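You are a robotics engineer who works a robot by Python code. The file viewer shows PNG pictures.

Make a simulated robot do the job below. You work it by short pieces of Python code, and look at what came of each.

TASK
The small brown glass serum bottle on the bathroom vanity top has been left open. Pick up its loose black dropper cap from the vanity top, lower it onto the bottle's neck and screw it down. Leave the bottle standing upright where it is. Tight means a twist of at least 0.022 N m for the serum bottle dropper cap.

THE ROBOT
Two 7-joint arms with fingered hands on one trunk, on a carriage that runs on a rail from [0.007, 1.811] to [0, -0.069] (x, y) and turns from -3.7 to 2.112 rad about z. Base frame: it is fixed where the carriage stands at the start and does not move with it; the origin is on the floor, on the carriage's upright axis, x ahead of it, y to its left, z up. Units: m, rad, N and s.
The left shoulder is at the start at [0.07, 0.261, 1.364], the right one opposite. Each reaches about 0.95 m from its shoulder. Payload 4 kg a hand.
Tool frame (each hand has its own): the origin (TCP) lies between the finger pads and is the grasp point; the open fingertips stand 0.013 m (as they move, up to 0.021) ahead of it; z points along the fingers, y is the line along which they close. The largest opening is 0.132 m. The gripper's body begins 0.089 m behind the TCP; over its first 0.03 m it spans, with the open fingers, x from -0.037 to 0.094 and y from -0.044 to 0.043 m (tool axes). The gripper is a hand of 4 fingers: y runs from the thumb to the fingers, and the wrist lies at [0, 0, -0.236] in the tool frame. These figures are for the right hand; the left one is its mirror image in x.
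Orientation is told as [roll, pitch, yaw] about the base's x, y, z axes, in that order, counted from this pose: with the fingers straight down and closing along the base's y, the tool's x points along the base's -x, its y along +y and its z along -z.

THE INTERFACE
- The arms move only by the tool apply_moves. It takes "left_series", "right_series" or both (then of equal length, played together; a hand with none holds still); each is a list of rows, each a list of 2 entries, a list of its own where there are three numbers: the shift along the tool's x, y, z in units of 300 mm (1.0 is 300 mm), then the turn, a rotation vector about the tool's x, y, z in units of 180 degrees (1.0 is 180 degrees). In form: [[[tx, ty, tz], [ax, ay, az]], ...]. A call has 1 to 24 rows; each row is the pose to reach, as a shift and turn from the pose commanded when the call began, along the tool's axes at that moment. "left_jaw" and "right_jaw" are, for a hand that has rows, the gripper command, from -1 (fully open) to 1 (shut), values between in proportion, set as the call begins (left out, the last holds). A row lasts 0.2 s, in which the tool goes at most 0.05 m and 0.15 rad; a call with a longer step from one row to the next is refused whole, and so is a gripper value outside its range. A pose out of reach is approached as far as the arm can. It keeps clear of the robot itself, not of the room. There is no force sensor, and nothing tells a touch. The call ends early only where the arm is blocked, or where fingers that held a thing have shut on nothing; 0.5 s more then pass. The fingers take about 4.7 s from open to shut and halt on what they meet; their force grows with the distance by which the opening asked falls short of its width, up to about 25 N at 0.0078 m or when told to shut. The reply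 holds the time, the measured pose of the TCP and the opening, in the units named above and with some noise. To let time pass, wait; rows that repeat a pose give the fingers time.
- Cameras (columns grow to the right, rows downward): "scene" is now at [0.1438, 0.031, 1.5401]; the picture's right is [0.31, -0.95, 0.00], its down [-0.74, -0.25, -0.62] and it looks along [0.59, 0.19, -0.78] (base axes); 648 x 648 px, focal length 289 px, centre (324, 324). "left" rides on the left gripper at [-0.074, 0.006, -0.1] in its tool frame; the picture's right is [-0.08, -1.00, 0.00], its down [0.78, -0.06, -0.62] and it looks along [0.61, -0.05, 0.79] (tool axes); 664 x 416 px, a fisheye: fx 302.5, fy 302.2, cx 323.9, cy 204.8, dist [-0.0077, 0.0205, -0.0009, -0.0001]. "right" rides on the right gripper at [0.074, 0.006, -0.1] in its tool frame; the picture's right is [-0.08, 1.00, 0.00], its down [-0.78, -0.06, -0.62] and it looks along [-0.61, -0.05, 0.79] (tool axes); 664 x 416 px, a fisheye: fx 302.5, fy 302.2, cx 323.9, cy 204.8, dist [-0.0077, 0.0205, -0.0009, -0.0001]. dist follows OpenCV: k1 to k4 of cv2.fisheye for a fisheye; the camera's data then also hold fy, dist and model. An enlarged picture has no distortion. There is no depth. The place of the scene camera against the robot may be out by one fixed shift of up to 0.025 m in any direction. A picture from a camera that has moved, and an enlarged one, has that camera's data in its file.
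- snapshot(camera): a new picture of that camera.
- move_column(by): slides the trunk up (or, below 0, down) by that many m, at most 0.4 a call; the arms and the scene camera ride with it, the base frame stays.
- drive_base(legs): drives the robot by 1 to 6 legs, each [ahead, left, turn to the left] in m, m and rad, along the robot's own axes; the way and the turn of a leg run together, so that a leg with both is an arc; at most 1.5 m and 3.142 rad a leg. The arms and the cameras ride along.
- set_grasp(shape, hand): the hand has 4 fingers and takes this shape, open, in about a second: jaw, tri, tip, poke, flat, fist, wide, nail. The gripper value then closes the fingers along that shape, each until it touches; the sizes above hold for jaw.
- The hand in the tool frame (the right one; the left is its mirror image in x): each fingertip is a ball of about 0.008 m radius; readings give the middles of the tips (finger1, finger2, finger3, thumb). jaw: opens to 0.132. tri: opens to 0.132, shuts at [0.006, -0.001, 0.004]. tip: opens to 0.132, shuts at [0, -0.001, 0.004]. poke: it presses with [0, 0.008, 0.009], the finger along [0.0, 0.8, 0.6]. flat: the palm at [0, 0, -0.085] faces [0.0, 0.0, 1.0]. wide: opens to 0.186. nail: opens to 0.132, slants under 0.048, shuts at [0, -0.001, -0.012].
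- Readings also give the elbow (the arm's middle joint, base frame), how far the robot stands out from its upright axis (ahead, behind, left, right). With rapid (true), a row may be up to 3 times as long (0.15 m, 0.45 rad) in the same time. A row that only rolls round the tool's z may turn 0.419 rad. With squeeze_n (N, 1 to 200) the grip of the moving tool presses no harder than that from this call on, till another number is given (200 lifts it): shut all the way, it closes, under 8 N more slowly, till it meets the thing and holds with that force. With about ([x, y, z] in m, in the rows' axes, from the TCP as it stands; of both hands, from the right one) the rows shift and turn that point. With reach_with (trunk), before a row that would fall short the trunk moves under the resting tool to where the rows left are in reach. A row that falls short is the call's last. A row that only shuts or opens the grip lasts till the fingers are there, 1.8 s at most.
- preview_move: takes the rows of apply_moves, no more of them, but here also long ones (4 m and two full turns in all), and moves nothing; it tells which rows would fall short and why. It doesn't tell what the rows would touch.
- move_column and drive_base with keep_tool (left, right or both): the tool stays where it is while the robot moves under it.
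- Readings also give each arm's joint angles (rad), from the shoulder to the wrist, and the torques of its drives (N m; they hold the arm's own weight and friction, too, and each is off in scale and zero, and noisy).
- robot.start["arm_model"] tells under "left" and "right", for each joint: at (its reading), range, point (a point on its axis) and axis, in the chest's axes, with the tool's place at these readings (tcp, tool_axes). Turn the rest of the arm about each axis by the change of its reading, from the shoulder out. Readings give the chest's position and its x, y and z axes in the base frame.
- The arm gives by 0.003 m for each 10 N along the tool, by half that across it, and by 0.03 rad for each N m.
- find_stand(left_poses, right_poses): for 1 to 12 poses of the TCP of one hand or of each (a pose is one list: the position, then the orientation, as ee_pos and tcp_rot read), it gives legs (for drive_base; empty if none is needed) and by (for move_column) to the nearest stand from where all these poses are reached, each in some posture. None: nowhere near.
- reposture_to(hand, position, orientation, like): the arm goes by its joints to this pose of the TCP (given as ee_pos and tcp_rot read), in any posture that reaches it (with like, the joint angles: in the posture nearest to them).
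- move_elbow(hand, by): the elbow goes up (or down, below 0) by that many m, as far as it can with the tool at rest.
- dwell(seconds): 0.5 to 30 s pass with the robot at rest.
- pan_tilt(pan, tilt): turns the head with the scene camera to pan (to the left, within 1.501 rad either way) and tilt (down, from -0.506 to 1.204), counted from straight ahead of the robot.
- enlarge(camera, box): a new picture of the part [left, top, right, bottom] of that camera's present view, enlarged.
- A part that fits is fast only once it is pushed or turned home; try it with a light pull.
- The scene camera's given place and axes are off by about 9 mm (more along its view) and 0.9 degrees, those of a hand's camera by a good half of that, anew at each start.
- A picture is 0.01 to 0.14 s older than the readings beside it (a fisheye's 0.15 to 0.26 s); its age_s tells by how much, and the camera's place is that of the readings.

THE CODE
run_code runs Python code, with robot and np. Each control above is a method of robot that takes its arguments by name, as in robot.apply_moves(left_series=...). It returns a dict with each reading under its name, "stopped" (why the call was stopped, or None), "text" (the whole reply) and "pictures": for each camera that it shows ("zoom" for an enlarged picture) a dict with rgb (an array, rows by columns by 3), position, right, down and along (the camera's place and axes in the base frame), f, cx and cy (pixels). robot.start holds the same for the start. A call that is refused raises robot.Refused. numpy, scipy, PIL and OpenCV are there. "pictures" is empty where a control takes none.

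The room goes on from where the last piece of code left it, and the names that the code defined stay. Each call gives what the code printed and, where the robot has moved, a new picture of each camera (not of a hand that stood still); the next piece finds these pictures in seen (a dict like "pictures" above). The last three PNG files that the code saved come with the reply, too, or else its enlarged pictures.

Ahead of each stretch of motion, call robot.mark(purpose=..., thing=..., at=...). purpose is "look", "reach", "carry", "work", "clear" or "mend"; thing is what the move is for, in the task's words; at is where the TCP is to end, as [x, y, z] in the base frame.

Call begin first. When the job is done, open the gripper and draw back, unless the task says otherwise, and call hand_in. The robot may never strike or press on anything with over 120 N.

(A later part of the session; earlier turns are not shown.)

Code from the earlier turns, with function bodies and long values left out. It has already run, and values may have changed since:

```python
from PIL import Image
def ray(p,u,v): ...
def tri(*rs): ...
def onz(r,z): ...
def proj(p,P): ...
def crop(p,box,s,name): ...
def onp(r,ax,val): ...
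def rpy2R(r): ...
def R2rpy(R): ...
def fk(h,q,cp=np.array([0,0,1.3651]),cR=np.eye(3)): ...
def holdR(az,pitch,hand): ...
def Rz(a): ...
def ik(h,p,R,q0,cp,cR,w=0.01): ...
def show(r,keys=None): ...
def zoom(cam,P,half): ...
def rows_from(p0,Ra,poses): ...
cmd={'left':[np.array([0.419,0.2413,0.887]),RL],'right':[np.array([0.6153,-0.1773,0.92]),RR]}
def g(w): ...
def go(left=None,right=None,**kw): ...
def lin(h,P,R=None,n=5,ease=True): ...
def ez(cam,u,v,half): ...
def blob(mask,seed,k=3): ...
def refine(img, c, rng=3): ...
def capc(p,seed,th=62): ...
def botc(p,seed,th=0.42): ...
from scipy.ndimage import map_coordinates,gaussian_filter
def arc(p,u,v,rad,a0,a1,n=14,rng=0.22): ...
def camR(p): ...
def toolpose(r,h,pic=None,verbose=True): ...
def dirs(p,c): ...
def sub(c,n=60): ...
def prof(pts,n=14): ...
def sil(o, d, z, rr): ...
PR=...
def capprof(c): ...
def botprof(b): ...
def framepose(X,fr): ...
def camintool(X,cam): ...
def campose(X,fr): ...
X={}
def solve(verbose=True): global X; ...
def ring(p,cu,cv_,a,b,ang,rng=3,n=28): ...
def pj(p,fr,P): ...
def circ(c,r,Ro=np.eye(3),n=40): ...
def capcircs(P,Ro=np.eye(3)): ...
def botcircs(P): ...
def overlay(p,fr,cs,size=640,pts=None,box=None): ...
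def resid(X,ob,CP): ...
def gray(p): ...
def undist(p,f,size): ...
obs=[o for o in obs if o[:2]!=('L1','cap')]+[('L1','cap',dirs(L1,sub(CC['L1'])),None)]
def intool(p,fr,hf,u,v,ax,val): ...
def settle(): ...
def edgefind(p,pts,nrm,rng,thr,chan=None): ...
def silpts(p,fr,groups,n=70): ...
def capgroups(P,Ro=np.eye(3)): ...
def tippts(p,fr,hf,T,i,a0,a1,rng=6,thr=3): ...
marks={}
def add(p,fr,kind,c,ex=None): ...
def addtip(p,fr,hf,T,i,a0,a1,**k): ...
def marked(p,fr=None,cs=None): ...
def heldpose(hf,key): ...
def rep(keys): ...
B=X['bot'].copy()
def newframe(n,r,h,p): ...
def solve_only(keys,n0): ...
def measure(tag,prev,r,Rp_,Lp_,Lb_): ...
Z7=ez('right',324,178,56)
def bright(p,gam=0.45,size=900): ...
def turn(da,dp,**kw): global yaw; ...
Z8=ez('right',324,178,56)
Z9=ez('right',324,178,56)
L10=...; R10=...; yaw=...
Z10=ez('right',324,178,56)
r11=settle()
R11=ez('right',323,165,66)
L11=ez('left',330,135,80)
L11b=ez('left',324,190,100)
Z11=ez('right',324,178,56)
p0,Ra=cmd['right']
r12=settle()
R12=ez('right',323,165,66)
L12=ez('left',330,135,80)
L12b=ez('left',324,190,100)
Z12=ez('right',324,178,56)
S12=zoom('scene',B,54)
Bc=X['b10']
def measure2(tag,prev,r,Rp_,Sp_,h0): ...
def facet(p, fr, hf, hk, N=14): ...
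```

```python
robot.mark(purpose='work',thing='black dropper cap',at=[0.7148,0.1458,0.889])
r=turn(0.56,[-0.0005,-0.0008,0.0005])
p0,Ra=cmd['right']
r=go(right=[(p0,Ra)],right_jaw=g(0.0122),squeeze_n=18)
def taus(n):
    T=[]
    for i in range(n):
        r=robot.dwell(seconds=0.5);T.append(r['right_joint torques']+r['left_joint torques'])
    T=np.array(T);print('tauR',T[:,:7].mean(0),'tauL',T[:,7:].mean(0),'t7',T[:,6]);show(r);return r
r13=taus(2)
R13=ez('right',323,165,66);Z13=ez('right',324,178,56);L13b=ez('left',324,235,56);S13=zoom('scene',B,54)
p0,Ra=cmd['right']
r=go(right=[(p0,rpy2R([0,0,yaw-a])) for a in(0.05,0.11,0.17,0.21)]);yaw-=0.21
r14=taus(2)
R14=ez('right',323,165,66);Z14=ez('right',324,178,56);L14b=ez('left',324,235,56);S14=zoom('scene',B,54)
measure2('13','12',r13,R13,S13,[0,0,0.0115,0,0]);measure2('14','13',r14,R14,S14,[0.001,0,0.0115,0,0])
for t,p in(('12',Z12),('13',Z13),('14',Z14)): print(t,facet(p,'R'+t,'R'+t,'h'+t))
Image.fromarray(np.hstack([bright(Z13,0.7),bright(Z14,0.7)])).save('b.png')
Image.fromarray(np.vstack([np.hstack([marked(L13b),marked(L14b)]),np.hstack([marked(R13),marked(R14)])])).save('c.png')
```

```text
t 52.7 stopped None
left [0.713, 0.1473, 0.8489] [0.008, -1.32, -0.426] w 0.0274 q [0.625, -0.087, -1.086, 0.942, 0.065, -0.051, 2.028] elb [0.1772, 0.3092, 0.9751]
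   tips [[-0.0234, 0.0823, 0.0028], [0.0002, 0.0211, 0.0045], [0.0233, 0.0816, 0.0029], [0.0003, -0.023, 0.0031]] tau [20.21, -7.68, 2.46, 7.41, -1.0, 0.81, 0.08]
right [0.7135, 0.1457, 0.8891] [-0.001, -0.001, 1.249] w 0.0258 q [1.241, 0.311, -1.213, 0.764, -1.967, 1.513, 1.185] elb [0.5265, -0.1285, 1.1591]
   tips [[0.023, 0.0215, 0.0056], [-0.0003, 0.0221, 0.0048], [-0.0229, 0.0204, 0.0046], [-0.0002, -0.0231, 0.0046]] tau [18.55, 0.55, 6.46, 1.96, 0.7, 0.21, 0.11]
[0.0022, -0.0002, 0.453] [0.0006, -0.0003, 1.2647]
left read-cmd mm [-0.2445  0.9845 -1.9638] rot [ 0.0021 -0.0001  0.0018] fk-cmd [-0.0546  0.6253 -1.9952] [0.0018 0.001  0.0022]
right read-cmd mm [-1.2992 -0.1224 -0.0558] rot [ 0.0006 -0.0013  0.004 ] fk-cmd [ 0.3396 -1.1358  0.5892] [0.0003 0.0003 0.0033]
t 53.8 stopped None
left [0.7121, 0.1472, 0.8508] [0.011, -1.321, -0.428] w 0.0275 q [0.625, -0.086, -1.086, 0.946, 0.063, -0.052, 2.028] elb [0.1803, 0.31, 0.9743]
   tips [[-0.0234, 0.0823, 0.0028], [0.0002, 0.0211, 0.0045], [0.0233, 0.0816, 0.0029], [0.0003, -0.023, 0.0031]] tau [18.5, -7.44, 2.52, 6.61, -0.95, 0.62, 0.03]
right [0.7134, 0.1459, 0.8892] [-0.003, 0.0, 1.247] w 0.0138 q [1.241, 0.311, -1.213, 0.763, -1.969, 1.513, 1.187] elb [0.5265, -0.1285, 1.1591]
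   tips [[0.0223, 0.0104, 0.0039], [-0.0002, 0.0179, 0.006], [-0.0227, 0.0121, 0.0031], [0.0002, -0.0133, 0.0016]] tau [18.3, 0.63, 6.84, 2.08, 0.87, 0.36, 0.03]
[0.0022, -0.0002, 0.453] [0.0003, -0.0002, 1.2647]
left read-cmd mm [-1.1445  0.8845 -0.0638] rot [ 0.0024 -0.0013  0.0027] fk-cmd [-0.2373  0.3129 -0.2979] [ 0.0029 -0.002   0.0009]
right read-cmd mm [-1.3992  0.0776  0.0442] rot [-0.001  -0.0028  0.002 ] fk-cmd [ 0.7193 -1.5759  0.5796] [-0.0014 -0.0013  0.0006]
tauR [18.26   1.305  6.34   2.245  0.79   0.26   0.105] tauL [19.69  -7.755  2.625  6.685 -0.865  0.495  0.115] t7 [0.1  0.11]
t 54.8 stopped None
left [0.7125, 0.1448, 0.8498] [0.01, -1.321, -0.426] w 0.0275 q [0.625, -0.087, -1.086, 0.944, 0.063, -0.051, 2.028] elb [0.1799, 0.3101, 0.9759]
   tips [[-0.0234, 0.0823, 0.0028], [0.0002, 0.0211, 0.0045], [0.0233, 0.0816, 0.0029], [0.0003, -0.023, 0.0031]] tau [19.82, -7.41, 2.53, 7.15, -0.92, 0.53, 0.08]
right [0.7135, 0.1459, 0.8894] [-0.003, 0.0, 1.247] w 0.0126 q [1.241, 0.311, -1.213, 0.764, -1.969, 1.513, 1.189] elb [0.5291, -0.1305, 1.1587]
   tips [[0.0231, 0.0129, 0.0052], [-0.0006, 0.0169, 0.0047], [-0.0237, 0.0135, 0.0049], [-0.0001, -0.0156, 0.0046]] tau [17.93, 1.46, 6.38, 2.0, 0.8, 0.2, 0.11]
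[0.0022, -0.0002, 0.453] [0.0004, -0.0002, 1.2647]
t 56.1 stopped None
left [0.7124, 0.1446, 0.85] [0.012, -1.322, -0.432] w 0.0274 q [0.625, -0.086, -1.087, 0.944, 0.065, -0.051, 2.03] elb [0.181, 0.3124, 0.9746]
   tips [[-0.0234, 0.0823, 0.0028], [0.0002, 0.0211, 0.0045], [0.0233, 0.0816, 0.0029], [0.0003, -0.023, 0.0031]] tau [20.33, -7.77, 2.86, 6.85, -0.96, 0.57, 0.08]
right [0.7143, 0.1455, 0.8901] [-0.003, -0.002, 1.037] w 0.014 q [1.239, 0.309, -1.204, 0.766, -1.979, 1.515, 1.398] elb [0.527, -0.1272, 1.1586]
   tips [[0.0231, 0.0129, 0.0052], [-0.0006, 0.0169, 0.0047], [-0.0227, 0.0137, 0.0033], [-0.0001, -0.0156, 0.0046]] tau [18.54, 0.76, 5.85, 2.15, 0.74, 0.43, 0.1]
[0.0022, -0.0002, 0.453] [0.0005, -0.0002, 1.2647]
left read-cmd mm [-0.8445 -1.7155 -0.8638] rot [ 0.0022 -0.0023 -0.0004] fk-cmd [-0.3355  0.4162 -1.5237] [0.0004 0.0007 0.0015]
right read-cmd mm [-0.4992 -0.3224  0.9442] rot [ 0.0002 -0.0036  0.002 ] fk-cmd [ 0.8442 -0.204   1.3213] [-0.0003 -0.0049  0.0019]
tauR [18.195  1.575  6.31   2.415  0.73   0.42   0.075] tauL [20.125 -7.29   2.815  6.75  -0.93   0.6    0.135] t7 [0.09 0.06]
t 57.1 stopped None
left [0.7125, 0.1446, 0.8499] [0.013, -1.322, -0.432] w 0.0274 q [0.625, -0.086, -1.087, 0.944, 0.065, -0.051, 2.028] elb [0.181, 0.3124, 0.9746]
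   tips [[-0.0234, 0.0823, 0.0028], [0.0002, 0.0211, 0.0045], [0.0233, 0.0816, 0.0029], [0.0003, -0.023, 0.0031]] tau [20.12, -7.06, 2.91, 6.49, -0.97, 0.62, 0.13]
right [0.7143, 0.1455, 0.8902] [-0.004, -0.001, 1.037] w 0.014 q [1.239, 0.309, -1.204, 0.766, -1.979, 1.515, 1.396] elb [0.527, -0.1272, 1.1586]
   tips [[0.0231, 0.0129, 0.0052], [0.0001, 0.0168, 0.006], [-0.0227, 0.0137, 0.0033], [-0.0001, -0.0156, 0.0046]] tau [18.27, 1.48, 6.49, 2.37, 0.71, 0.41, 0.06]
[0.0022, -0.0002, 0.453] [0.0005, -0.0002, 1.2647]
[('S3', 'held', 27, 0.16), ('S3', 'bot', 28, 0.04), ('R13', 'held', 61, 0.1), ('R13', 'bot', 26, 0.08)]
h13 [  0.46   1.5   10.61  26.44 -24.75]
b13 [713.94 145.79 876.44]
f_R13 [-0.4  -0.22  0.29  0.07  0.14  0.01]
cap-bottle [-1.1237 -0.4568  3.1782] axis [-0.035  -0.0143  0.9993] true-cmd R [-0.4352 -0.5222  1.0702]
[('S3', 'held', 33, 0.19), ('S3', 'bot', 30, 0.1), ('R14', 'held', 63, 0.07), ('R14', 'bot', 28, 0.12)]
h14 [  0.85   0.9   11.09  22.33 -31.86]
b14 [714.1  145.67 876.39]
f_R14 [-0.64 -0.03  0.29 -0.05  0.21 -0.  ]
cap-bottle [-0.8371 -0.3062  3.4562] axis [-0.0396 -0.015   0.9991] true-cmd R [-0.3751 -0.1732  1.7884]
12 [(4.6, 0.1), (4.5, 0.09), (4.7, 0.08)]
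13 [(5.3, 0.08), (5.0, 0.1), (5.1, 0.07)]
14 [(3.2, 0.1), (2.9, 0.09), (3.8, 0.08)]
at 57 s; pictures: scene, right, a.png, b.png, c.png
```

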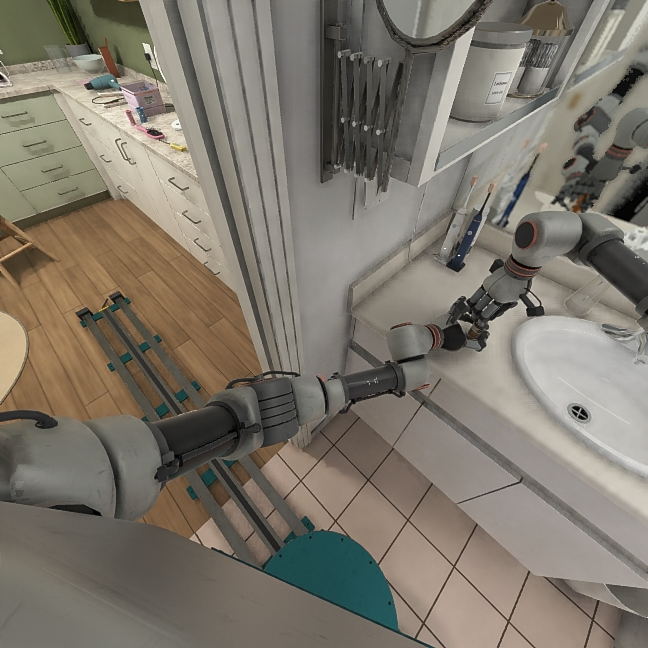

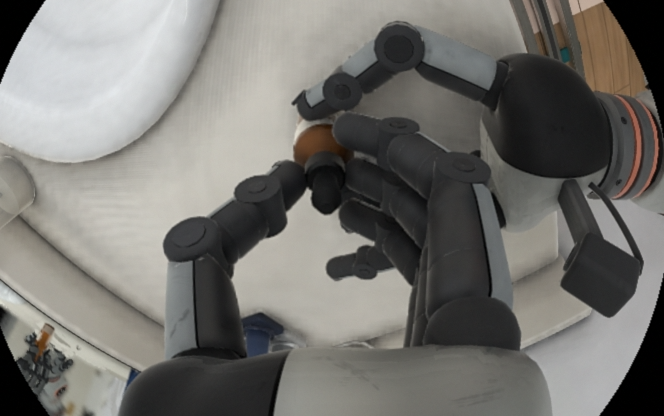

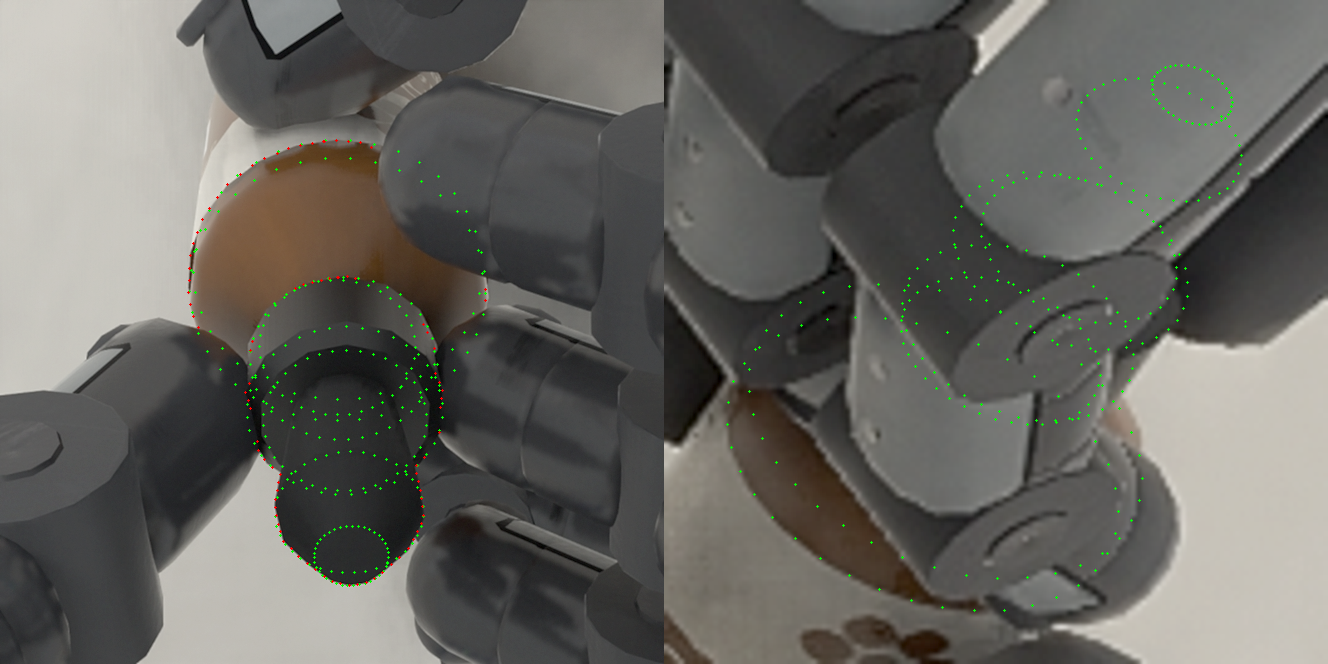

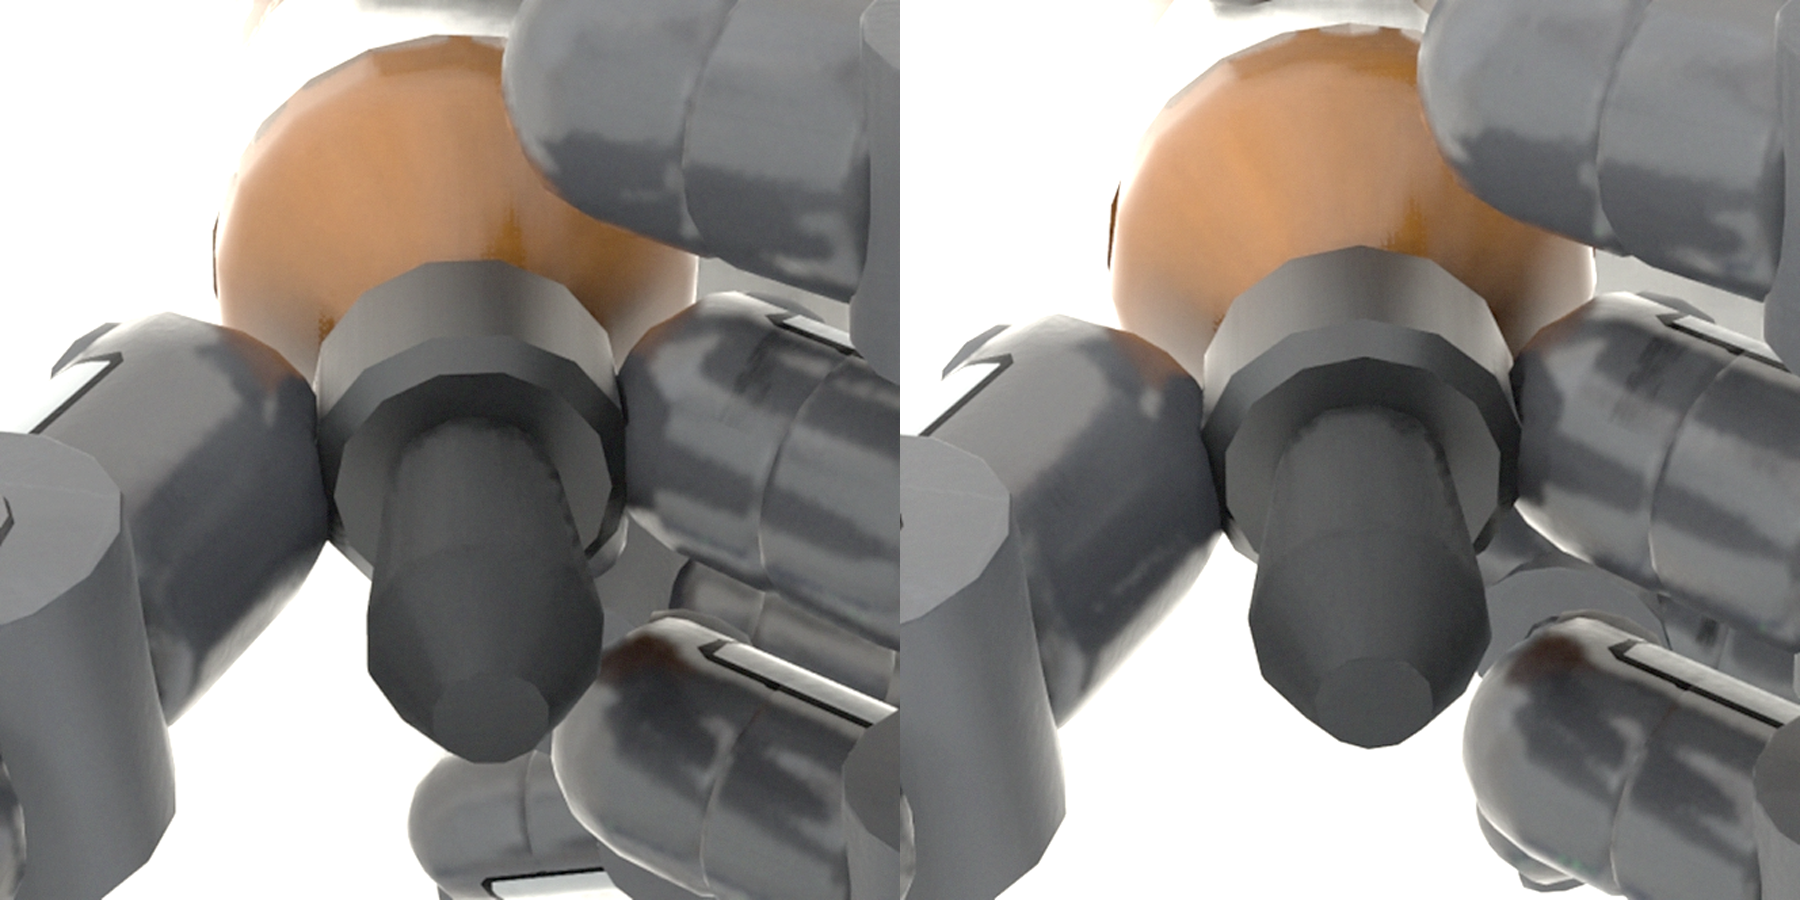

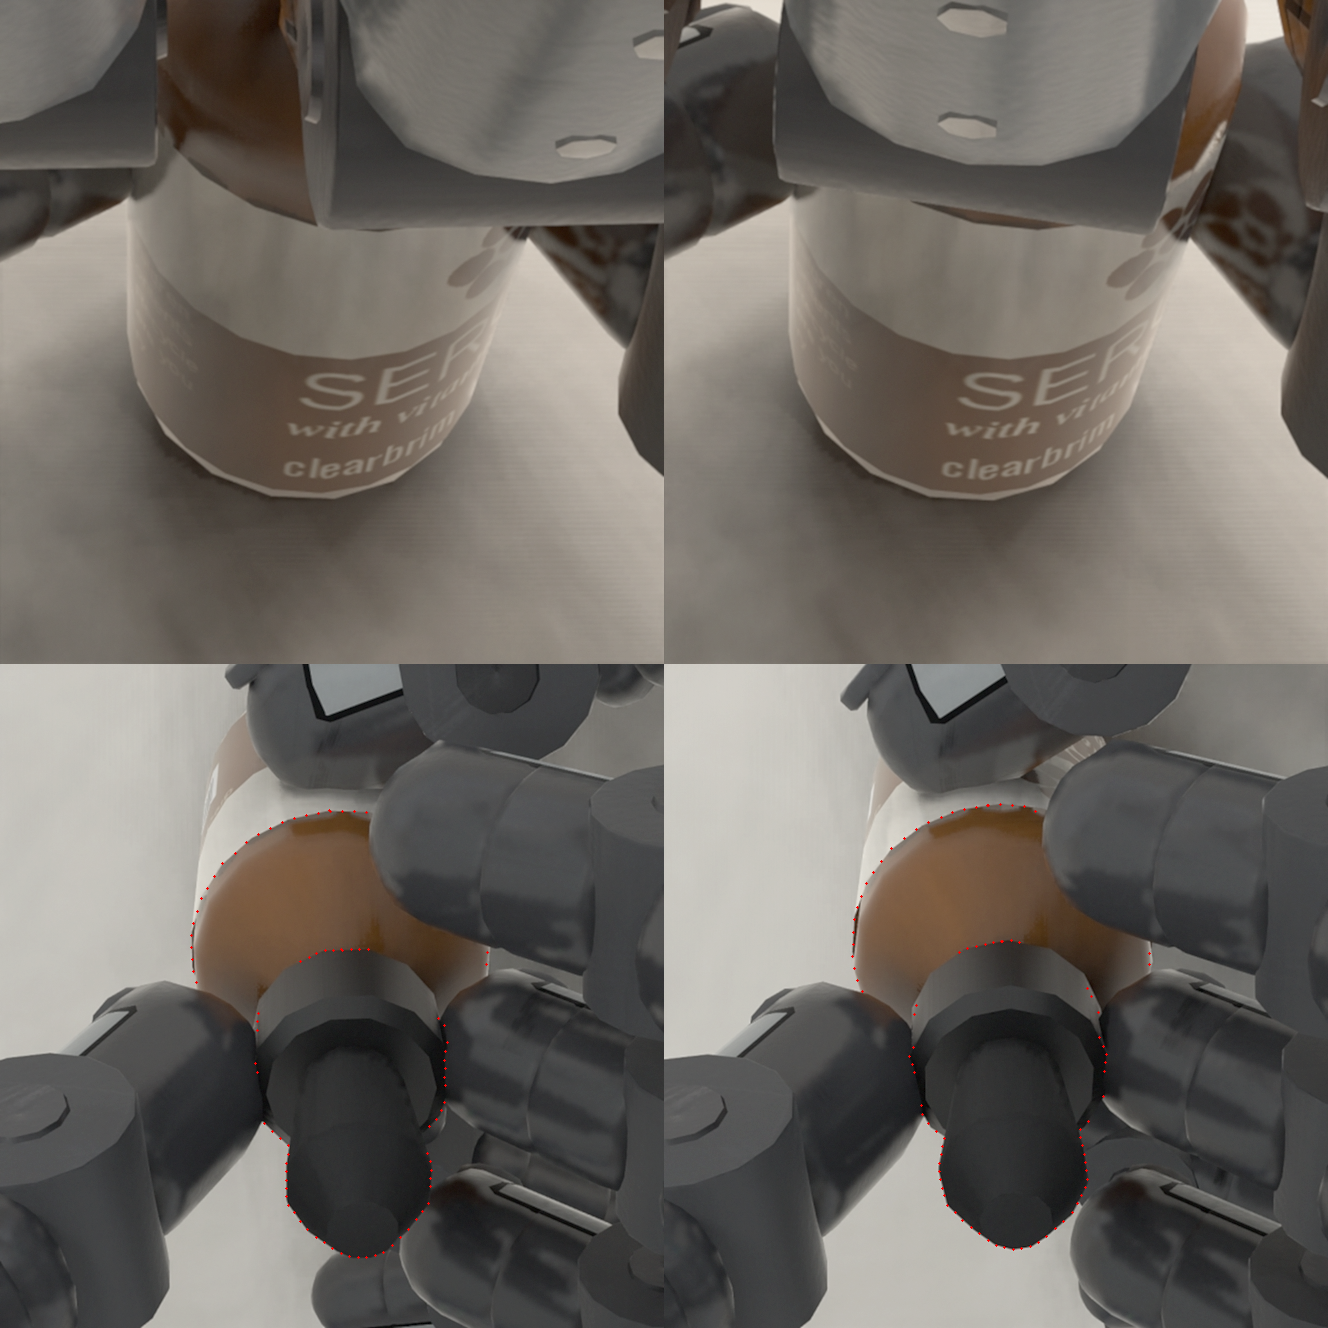

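```python
cp=np.array(r14['chest position']);cR=np.array(r14['chest axes']).T
P,Rm,pts,axs=fk('left',r14['left_joint angles'],cp,cR)
print('left: drive torque per N of weight at hand',[round(float(-np.cross(P-0.12*Rm[:,2]-p,[0,0,-1])@a),3) for p,a in zip(pts,axs)])
p0,Ra=cmd['right']
r=go(right=[(p0,Ra)],right_jaw=1.0,squeeze_n=30)
r15=taus(2)
Z15=ez('right',324,178,56);L15b=ez('left',324,235,56);R15=ez('right',323,165,66)
Image.fromarray(np.hstack([bright(Z14,0.7),bright(Z15,0.7)])).save('b.png')
Image.fromarray(np.hstack([marked(L14b),marked(L15b)])).save('c.png')
```

```text
left: drive torque per N of weight at hand [0.56, -0.286, 0.158, 0.371, -0.06, 0.101, -0.0]
t 57.9 stopped None
left [0.712, 0.1448, 0.8502] [0.013, -1.322, -0.432] w 0.0274 q [0.625, -0.086, -1.087, 0.946, 0.063, -0.051, 2.028] elb [0.181, 0.3124, 0.9746]
   tips [[-0.0234, 0.0823, 0.0028], [0.0002, 0.0211, 0.0045], [0.0233, 0.0816, 0.0029], [0.0003, -0.023, 0.0031]] tau [19.33, -7.2, 2.75, 6.61, -0.89, 0.6, -0.01]
right [0.7144, 0.1454, 0.8903] [-0.004, -0.001, 1.037] w 0.0112 q [1.239, 0.309, -1.204, 0.764, -1.979, 1.515, 1.396] elb [0.527, -0.1272, 1.1586]
   tips [[0.0237, 0.0088, 0.0037], [0.0001, 0.0188, 0.0055], [-0.023, 0.0088, 0.0029], [0.0003, -0.0138, 0.0031]] tau [18.22, 0.78, 6.31, 2.39, 0.88, 0.53, 0.1]
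[0.0022, -0.0002, 0.453] [0.0002, -0.0002, 1.2647]
left read-cmd mm [-1.2445 -1.5155 -0.6638] rot [ 0.0024 -0.0024  0.0006] fk-cmd [-0.5023 -0.1892 -0.2961] [ 0.003  -0.0026 -0.0003]
right read-cmd mm [-0.3992 -0.4224  1.1442] rot [-0.0012 -0.004   0.002 ] fk-cmd [ 1.023  -0.6545  1.218 ] [-0.0009 -0.0046  0.0022]
tauR [17.71   0.46   6.295  2.495  0.88   0.47   0.12 ] tauL [20.195 -7.35   2.76   6.53  -0.875  0.505  0.105] t7 [0.12 0.12]
t 58.9 stopped None
left [0.712, 0.1448, 0.8502] [0.013, -1.322, -0.432] w 0.0274 q [0.625, -0.086, -1.087, 0.946, 0.063, -0.051, 2.028] elb [0.181, 0.3124, 0.9746]
   tips [[-0.0234, 0.0823, 0.0028], [0.0002, 0.0211, 0.0045], [0.0233, 0.0816, 0.0029], [0.0003, -0.023, 0.0031]] tau [20.53, -7.2, 2.64, 6.2, -0.87, 0.54, 0.15]
right [0.7143, 0.1454, 0.8903] [-0.004, -0.001, 1.037] w 0.0105 q [1.239, 0.309, -1.204, 0.764, -1.979, 1.515, 1.396] elb [0.527, -0.1272, 1.1586]
   tips [[0.0231, 0.0076, 0.003], [0.0001, 0.0188, 0.0055], [-0.0241, 0.0077, 0.0027], [0.0003, -0.0138, 0.0031]] tau [17.87, 0.31, 6.22, 2.35, 0.88, 0.49, 0.12]
[0.0022, -0.0002, 0.453] [0.0003, -0.0002, 1.2647]
at 59 s; pictures: scene, right, b.png, c.png
```

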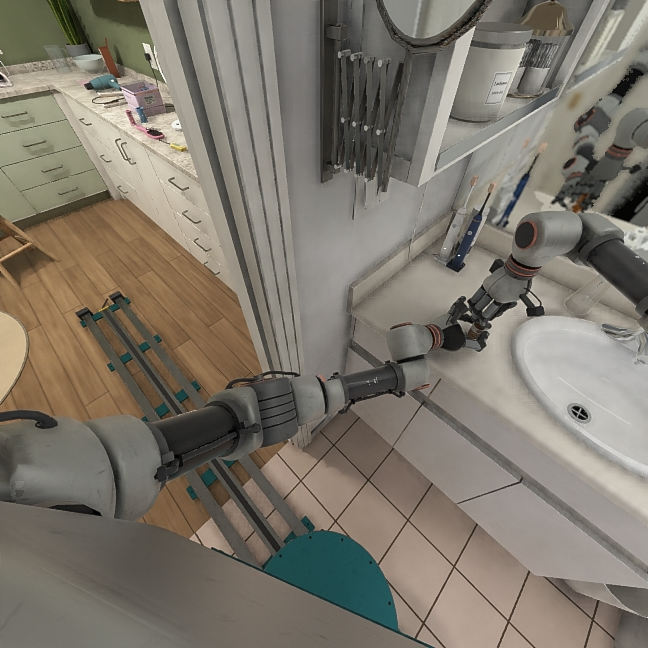

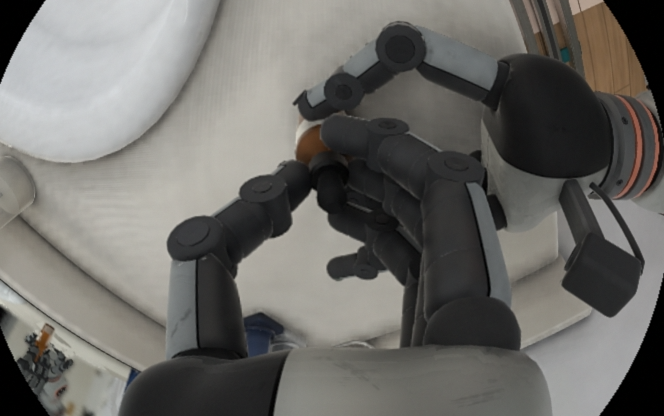

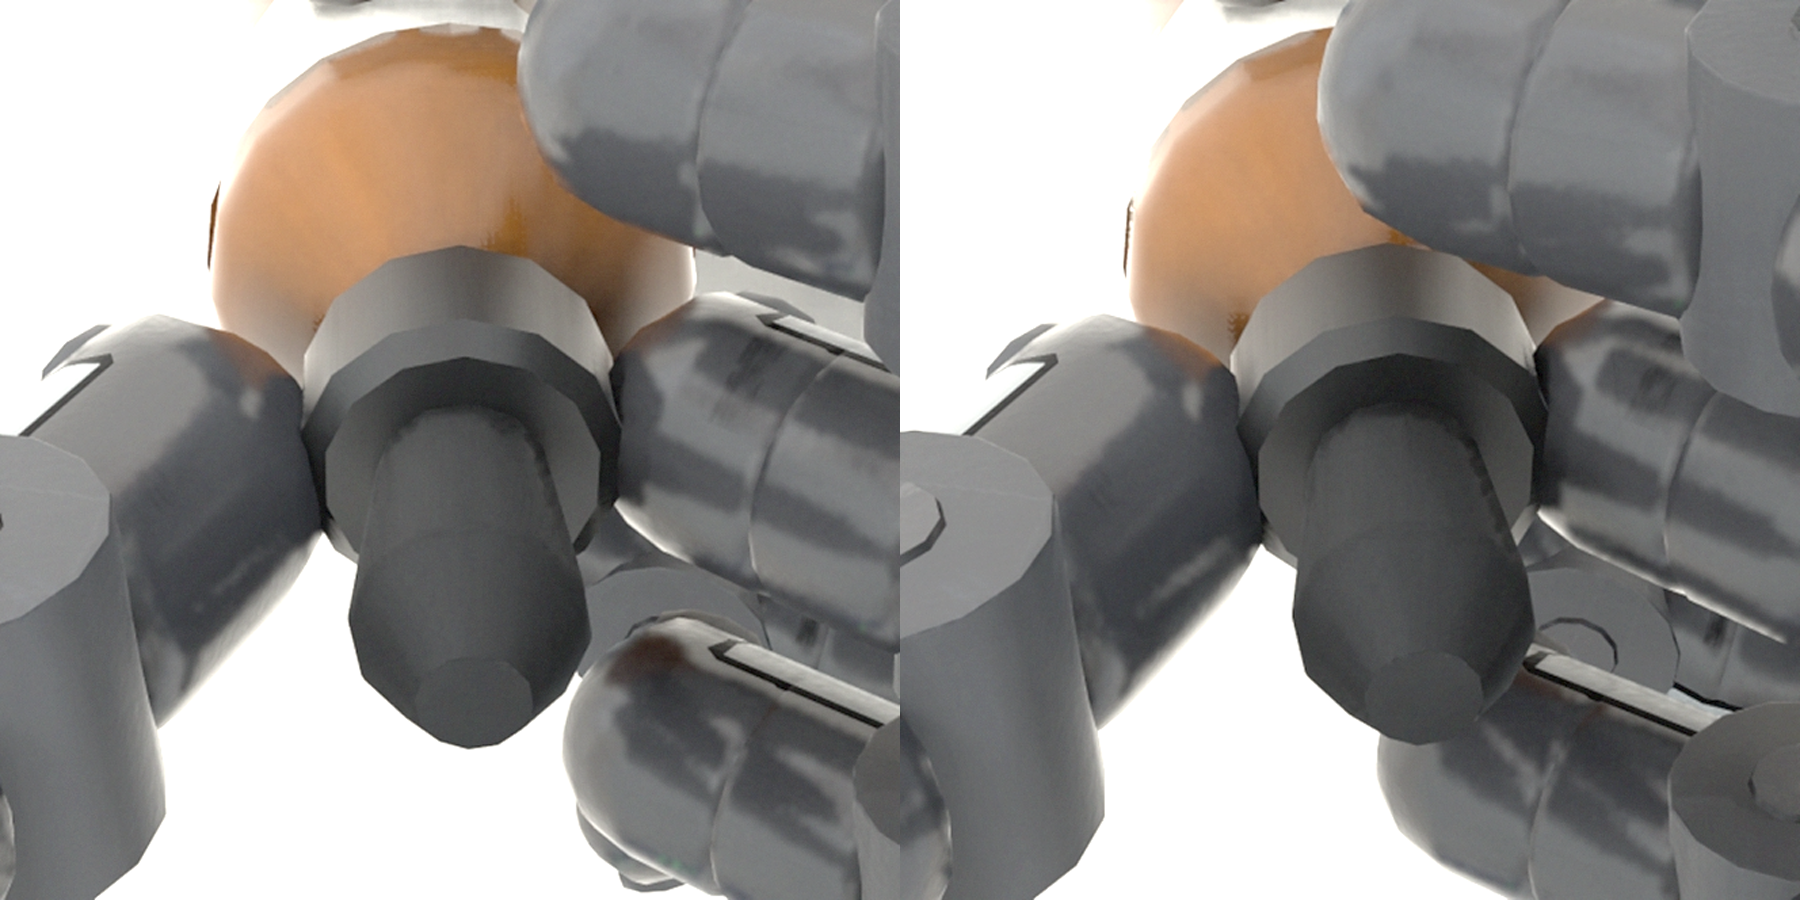

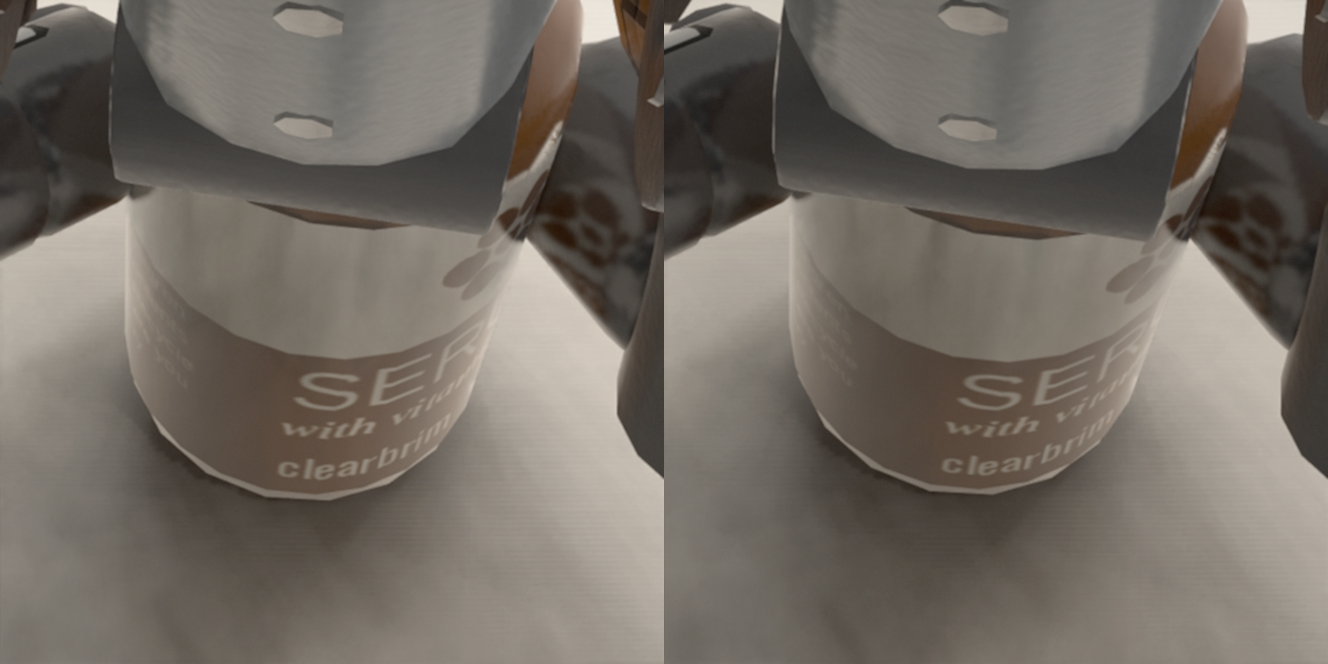

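```python
p0,Ra=cmd['right'];off=np.array([0.0013,0.0033,0]);ax0=p0+Ra@off;ax1=p0+np.array([-0.0002,-0.0002,-0.0002])
ps=[]
for s in(0.15,0.35,0.6,0.82,1.0):
    Rn=rpy2R([0,0,yaw-0.3*s]);ps.append((ax0+(ax1-ax0)*min(1,s*1.7)-Rn@off,Rn))
r=go(right=ps);yaw-=0.3
Z16a=ez('right',324,178,56);L16a=ez('left',324,235,56)
r16=taus(5)
Z16=ez('right',324,178,56);L16b=ez('left',324,235,56);R16=ez('right',323,165,66)
def measure3(tag,r,Rp_,h0):
    fr,hk='R'+tag,'h'+tag;newframe(fr,r,'right',Rp_)
    PR[hk]=(np.array(h0,float),[.003,.003,.0005,.04,.04]);X[hk]=np.array(h0,float);n0=len(obs)
    for rg in(16,8,4):
        del obs[n0:];marks.pop(id(Rp_),None)
        add(Rp_,fr,'held',edgefind(Rp_,*silpts(Rp_,fr,capgroups(*heldpose(fr,hk)),90),rg,2.5),(fr,hk));res=solve_only([hk],n0)
    del obs[n0:];print(res);rep([hk])
measure3('15',r15,R15,[0.001,0.003,0.011,0.06,-0.03]);measure3('16',r16,R16,[0.001,0.003,0.011,0.01,-0.02])
for t,p in(('14',Z14),('15',Z15),('16',Z16)): print(t,facet(p,'R'+t,'R'+t,'h'+t))
Image.fromarray(np.hstack([bright(Z15,0.7,660),bright(Z16a,0.7,660),bright(Z16,0.7,660)])).save('b.png')
Image.fromarray(np.hstack([marked(L15b),marked(L16a),marked(L16b)])).save('c.png')
```

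```text
t 60.3 stopped None
left [0.7125, 0.1461, 0.8512] [0.012, -1.324, -0.435] w 0.0274 q [0.628, -0.084, -1.093, 0.944, 0.068, -0.047, 2.03] elb [0.1811, 0.309, 0.9762]
   tips [[-0.0234, 0.0823, 0.0028], [-0.0002, 0.0218, 0.005], [0.0233, 0.0816, 0.0029], [0.0005, -0.0208, 0.0033]] tau [19.4, -7.04, 3.17, 6.22, -0.75, 0.28, 0.1]
right [0.7187, 0.1447, 0.8895] [0.004, -0.004, 0.743] w 0.0082 q [1.234, 0.305, -1.185, 0.749, -1.988, 1.518, 1.674] elb [0.5291, -0.1265, 1.1554]
   tips [[0.0228, 0.0008, 0.0001], [0.0002, 0.0195, 0.0062], [-0.0229, -0.0001, -0.0006], [-0.0004, -0.0105, 0.002]] tau [18.1, 2.79, 6.56, 2.25, 0.49, 0.4, 0.17]
[0.0022, -0.0002, 0.453] [0.0002, -0.0003, 1.2647]
left read-cmd mm [-0.7445 -0.2155  0.3362] rot [ 0.0014 -0.0041 -0.0034] fk-cmd [-0.5877 -0.2701 -0.788 ] [ 0.002  -0.0022 -0.0032]
right read-cmd mm [0.9235 0.6539 0.5442] rot [ 0.0057 -0.0003  0.008 ] fk-cmd [-0.0165  0.2822  0.6941] [0.0028 0.0014 0.0087]
tauR [18.412  2.244  6.262  2.052  0.504  0.472  0.198] tauL [18.95  -6.556  2.924  5.566 -0.772  0.172  0.124] t7 [0.17 0.21 0.22 0.2  0.19]
t 62.8 stopped None
left [0.7124, 0.1463, 0.8511] [0.012, -1.321, -0.434] w 0.027 q [0.628, -0.084, -1.093, 0.944, 0.066, -0.047, 2.03] elb [0.1797, 0.3117, 0.9756]
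   tips [[-0.0234, 0.0823, 0.0028], [-0.0002, 0.0218, 0.005], [0.0233, 0.0816, 0.0029], [-0.0001, -0.0222, 0.0033]] tau [19.18, -6.94, 3.41, 5.35, -0.77, 0.24, 0.07]
right [0.7188, 0.1447, 0.8897] [0.002, -0.003, 0.745] w 0.0065 q [1.236, 0.305, -1.185, 0.749, -1.988, 1.518, 1.672] elb [0.5291, -0.1265, 1.1554]
   tips [[0.023, -0.0013, 0.0009], [0.0002, 0.0195, 0.0062], [-0.0228, -0.0018, 0.0003], [0.0002, -0.0103, 0.0029]] tau [18.56, 2.22, 6.38, 2.24, 0.5, 0.53, 0.19]
[0.0022, -0.0002, 0.453] [0.0002, -0.0003, 1.2647]
[('R15', 'held', 55, 0.08)]
h15 [  0.81   2.38  11.18  55.49 -36.9 ]
[('R16', 'held', 10, 0.11)]
h16 [  0.08   4.11  10.95  12.22 -22.72]
14 [(3.2, 0.1), (2.9, 0.09), (3.8, 0.08)]
15 [(2.7, 0.09), (2.3, 0.09), (3.3, 0.07)]
16 [(12.6, 0.14), (1.9, 0.16), (6.0, 0.23)]
at 63 s; pictures: scene, right, b.png, c.png
```

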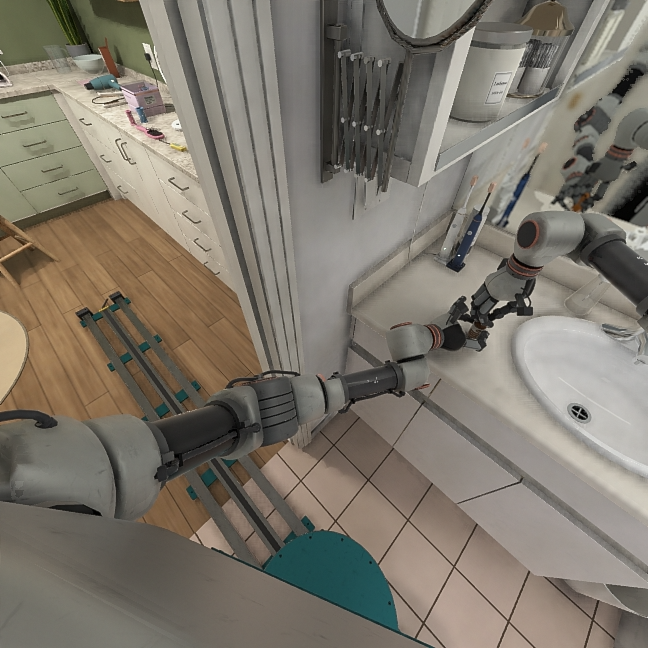

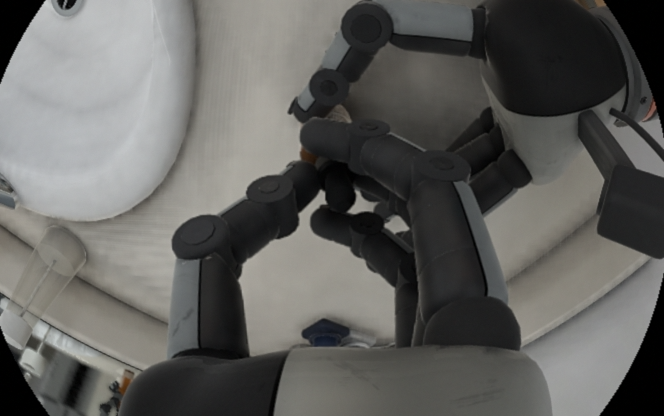

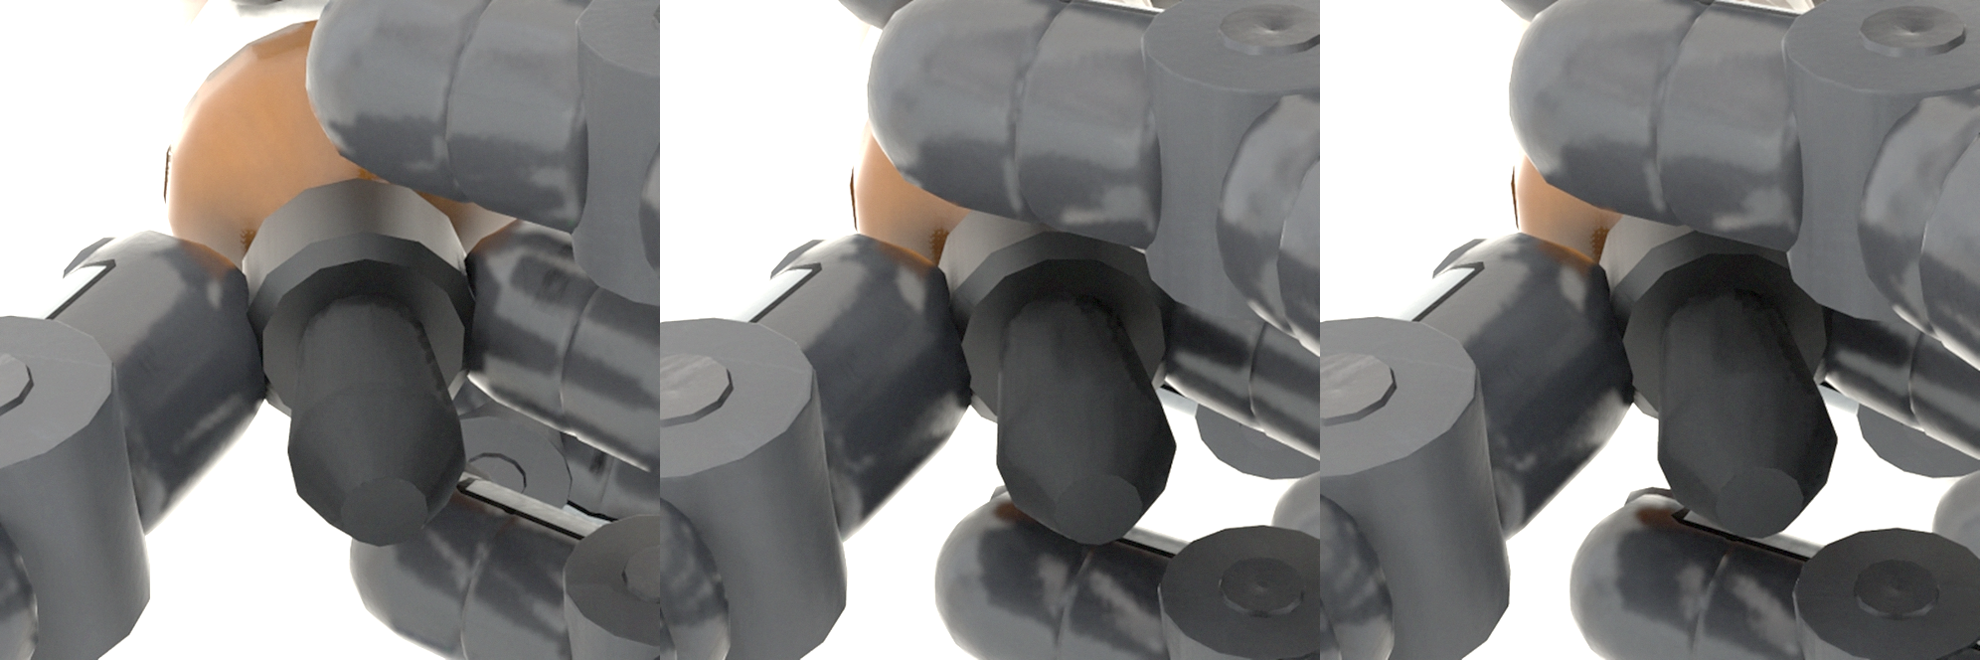

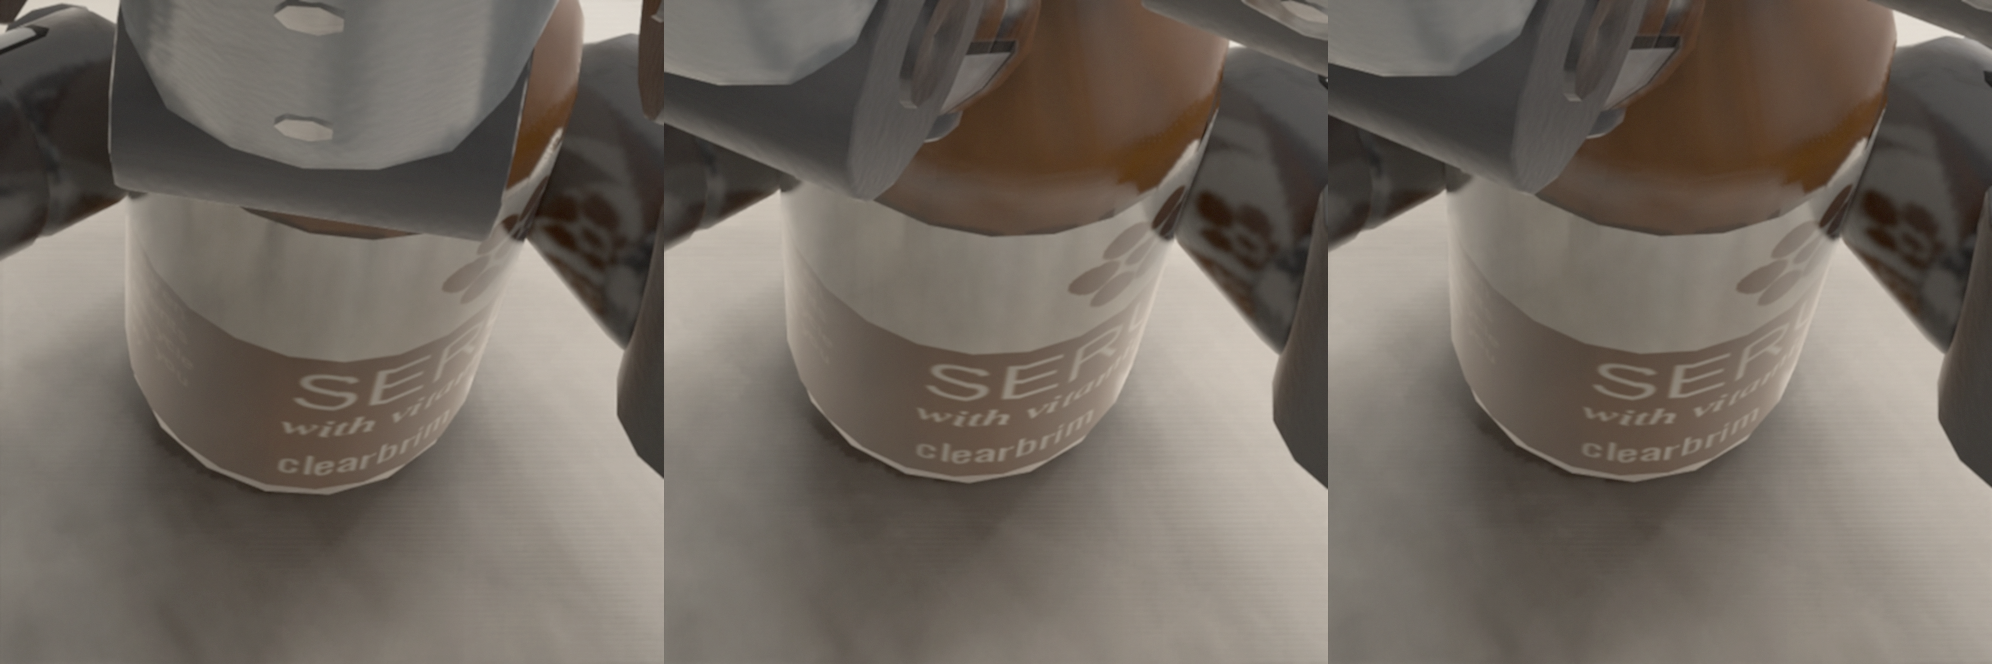

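```python
p0,Ra=cmd['right']
Pup=np.array([0.665,0.02,0.975])
robot.mark(purpose='clear',thing='black dropper cap',at=[float(x) for x in Pup])
r=go(right=[(p0,Ra)],right_jaw=g(0.04))
t=np.array(r['right_fingertips']);print('tips',t[:,1])
if t[1,1]>0.0245 and t[3,1]<-0.022:
    ps=[(p0+[0,0,h],Ra) for h in(0.005,0.015,0.03,0.045)]
    a=p0+[0,0,0.045];c1=p0+[0,0,0.085]
    for s in(0.17,0.34,0.5,0.65,0.78,0.89,0.96,1.0): ps.append(((1-s)**2*a+2*s*(1-s)*c1+s*s*Pup,Ra))
    r=go(right=ps,right_jaw=g(0.09))
L17=ez('left',330,135,80);L17b=ez('left',324,190,100);S17=zoom('scene',B-[0,0,0.01],54)
newframe('L17',r,'left',L17);Bc=np.array([0.7148,0.1458,0.8767])
Image.fromarray(np.hstack([marked(L17,'L17',capcircs(Bc+[0,0,0.001])),marked(L17b,'L17',botcircs(Bc)),overlay(S17,'S3',capcircs(Bc+[0,0,0.001])+botcircs(Bc),664)])).save('a.png')
```

```text
t 64.3 stopped None
left [0.7123, 0.1458, 0.8504] [0.005, -1.318, -0.426] w 0.0269 q [0.625, -0.087, -1.086, 0.942, 0.065, -0.052, 2.03] elb [0.1767, 0.3122, 0.9751]
   tips [[-0.0234, 0.0823, 0.0028], [-0.0001, 0.0198, 0.0052], [0.0233, 0.0816, 0.0029], [-0.0001, -0.0222, 0.0033]] tau [20.13, -7.83, 2.34, 7.32, -0.95, 0.76, 0.06]
right [0.719, 0.1445, 0.8893] [0.0, -0.002, 0.742] w 0.0413 q [1.236, 0.307, -1.187, 0.75, -1.99, 1.518, 1.677] elb [0.5291, -0.1265, 1.1554]
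   tips [[0.0229, 0.0264, 0.0061], [0.0007, 0.0293, 0.0051], [-0.0232, 0.0273, 0.005], [-0.0005, -0.0302, 0.0033]] tau [18.44, 0.95, 6.4, 2.18, 0.69, 0.2, 0.07]
[0.0022, -0.0002, 0.453] [0.0005, -0.0002, 1.2647]
left read-cmd mm [-0.9445 -0.5155 -0.4638] rot [ 0.0023  0.002  -0.0012] fk-cmd [-0.1425  0.8712 -2.1824] [0.0004 0.0025 0.0032]
right read-cmd mm [1.2235 0.4539 0.3442] rot [ 0.0013 -0.0015  0.007 ] fk-cmd [ 1.6492 -0.9513  1.1956] [ 0.0001 -0.0024  0.0055]
tips [ 0.0264  0.0293  0.0273 -0.0302]
t 67.1 stopped None
left [0.7123, 0.1455, 0.8505] [0.009, -1.318, -0.427] w 0.0269 q [0.627, -0.087, -1.087, 0.942, 0.065, -0.051, 2.03] elb [0.1767, 0.3122, 0.9751]
   tips [[-0.0234, 0.0823, 0.0028], [-0.0001, 0.0198, 0.0052], [0.0233, 0.0816, 0.0029], [-0.0001, -0.0222, 0.0033]] tau [20.09, -8.65, 2.74, 7.4, -1.15, 0.74, 0.06]
right [0.6639, 0.0206, 0.9743] [-0.001, -0.005, 0.741] w 0.0863 q [1.218, 0.73, -1.141, 1.408, -1.862, 1.705, 1.885] elb [0.5307, -0.2846, 1.1755]
   tips [[0.0231, 0.0517, 0.0063], [-0.0003, 0.0523, 0.0046], [-0.0234, 0.0524, 0.0045], [0.0005, -0.0543, 0.0031]] tau [15.72, 3.12, 8.76, 1.45, 0.77, 0.24, 0.04]
[0.0022, -0.0002, 0.453] [0.0005, -0.0006, 1.2647]
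left read-cmd mm [-0.9445 -0.8155 -0.3638] rot [0.0032 0.0016 0.0017] fk-cmd [ 0.4113  0.4777 -0.8229] [0.0017 0.0001 0.002 ]
right read-cmd mm [-1.1  0.6 -0.7] rot [ 0.0026 -0.0044  0.006 ] fk-cmd [-0.8677 -0.464  -0.4555] [ 0.0029 -0.0025  0.0068]
at 67 s; pictures: scene, right, a.png
```

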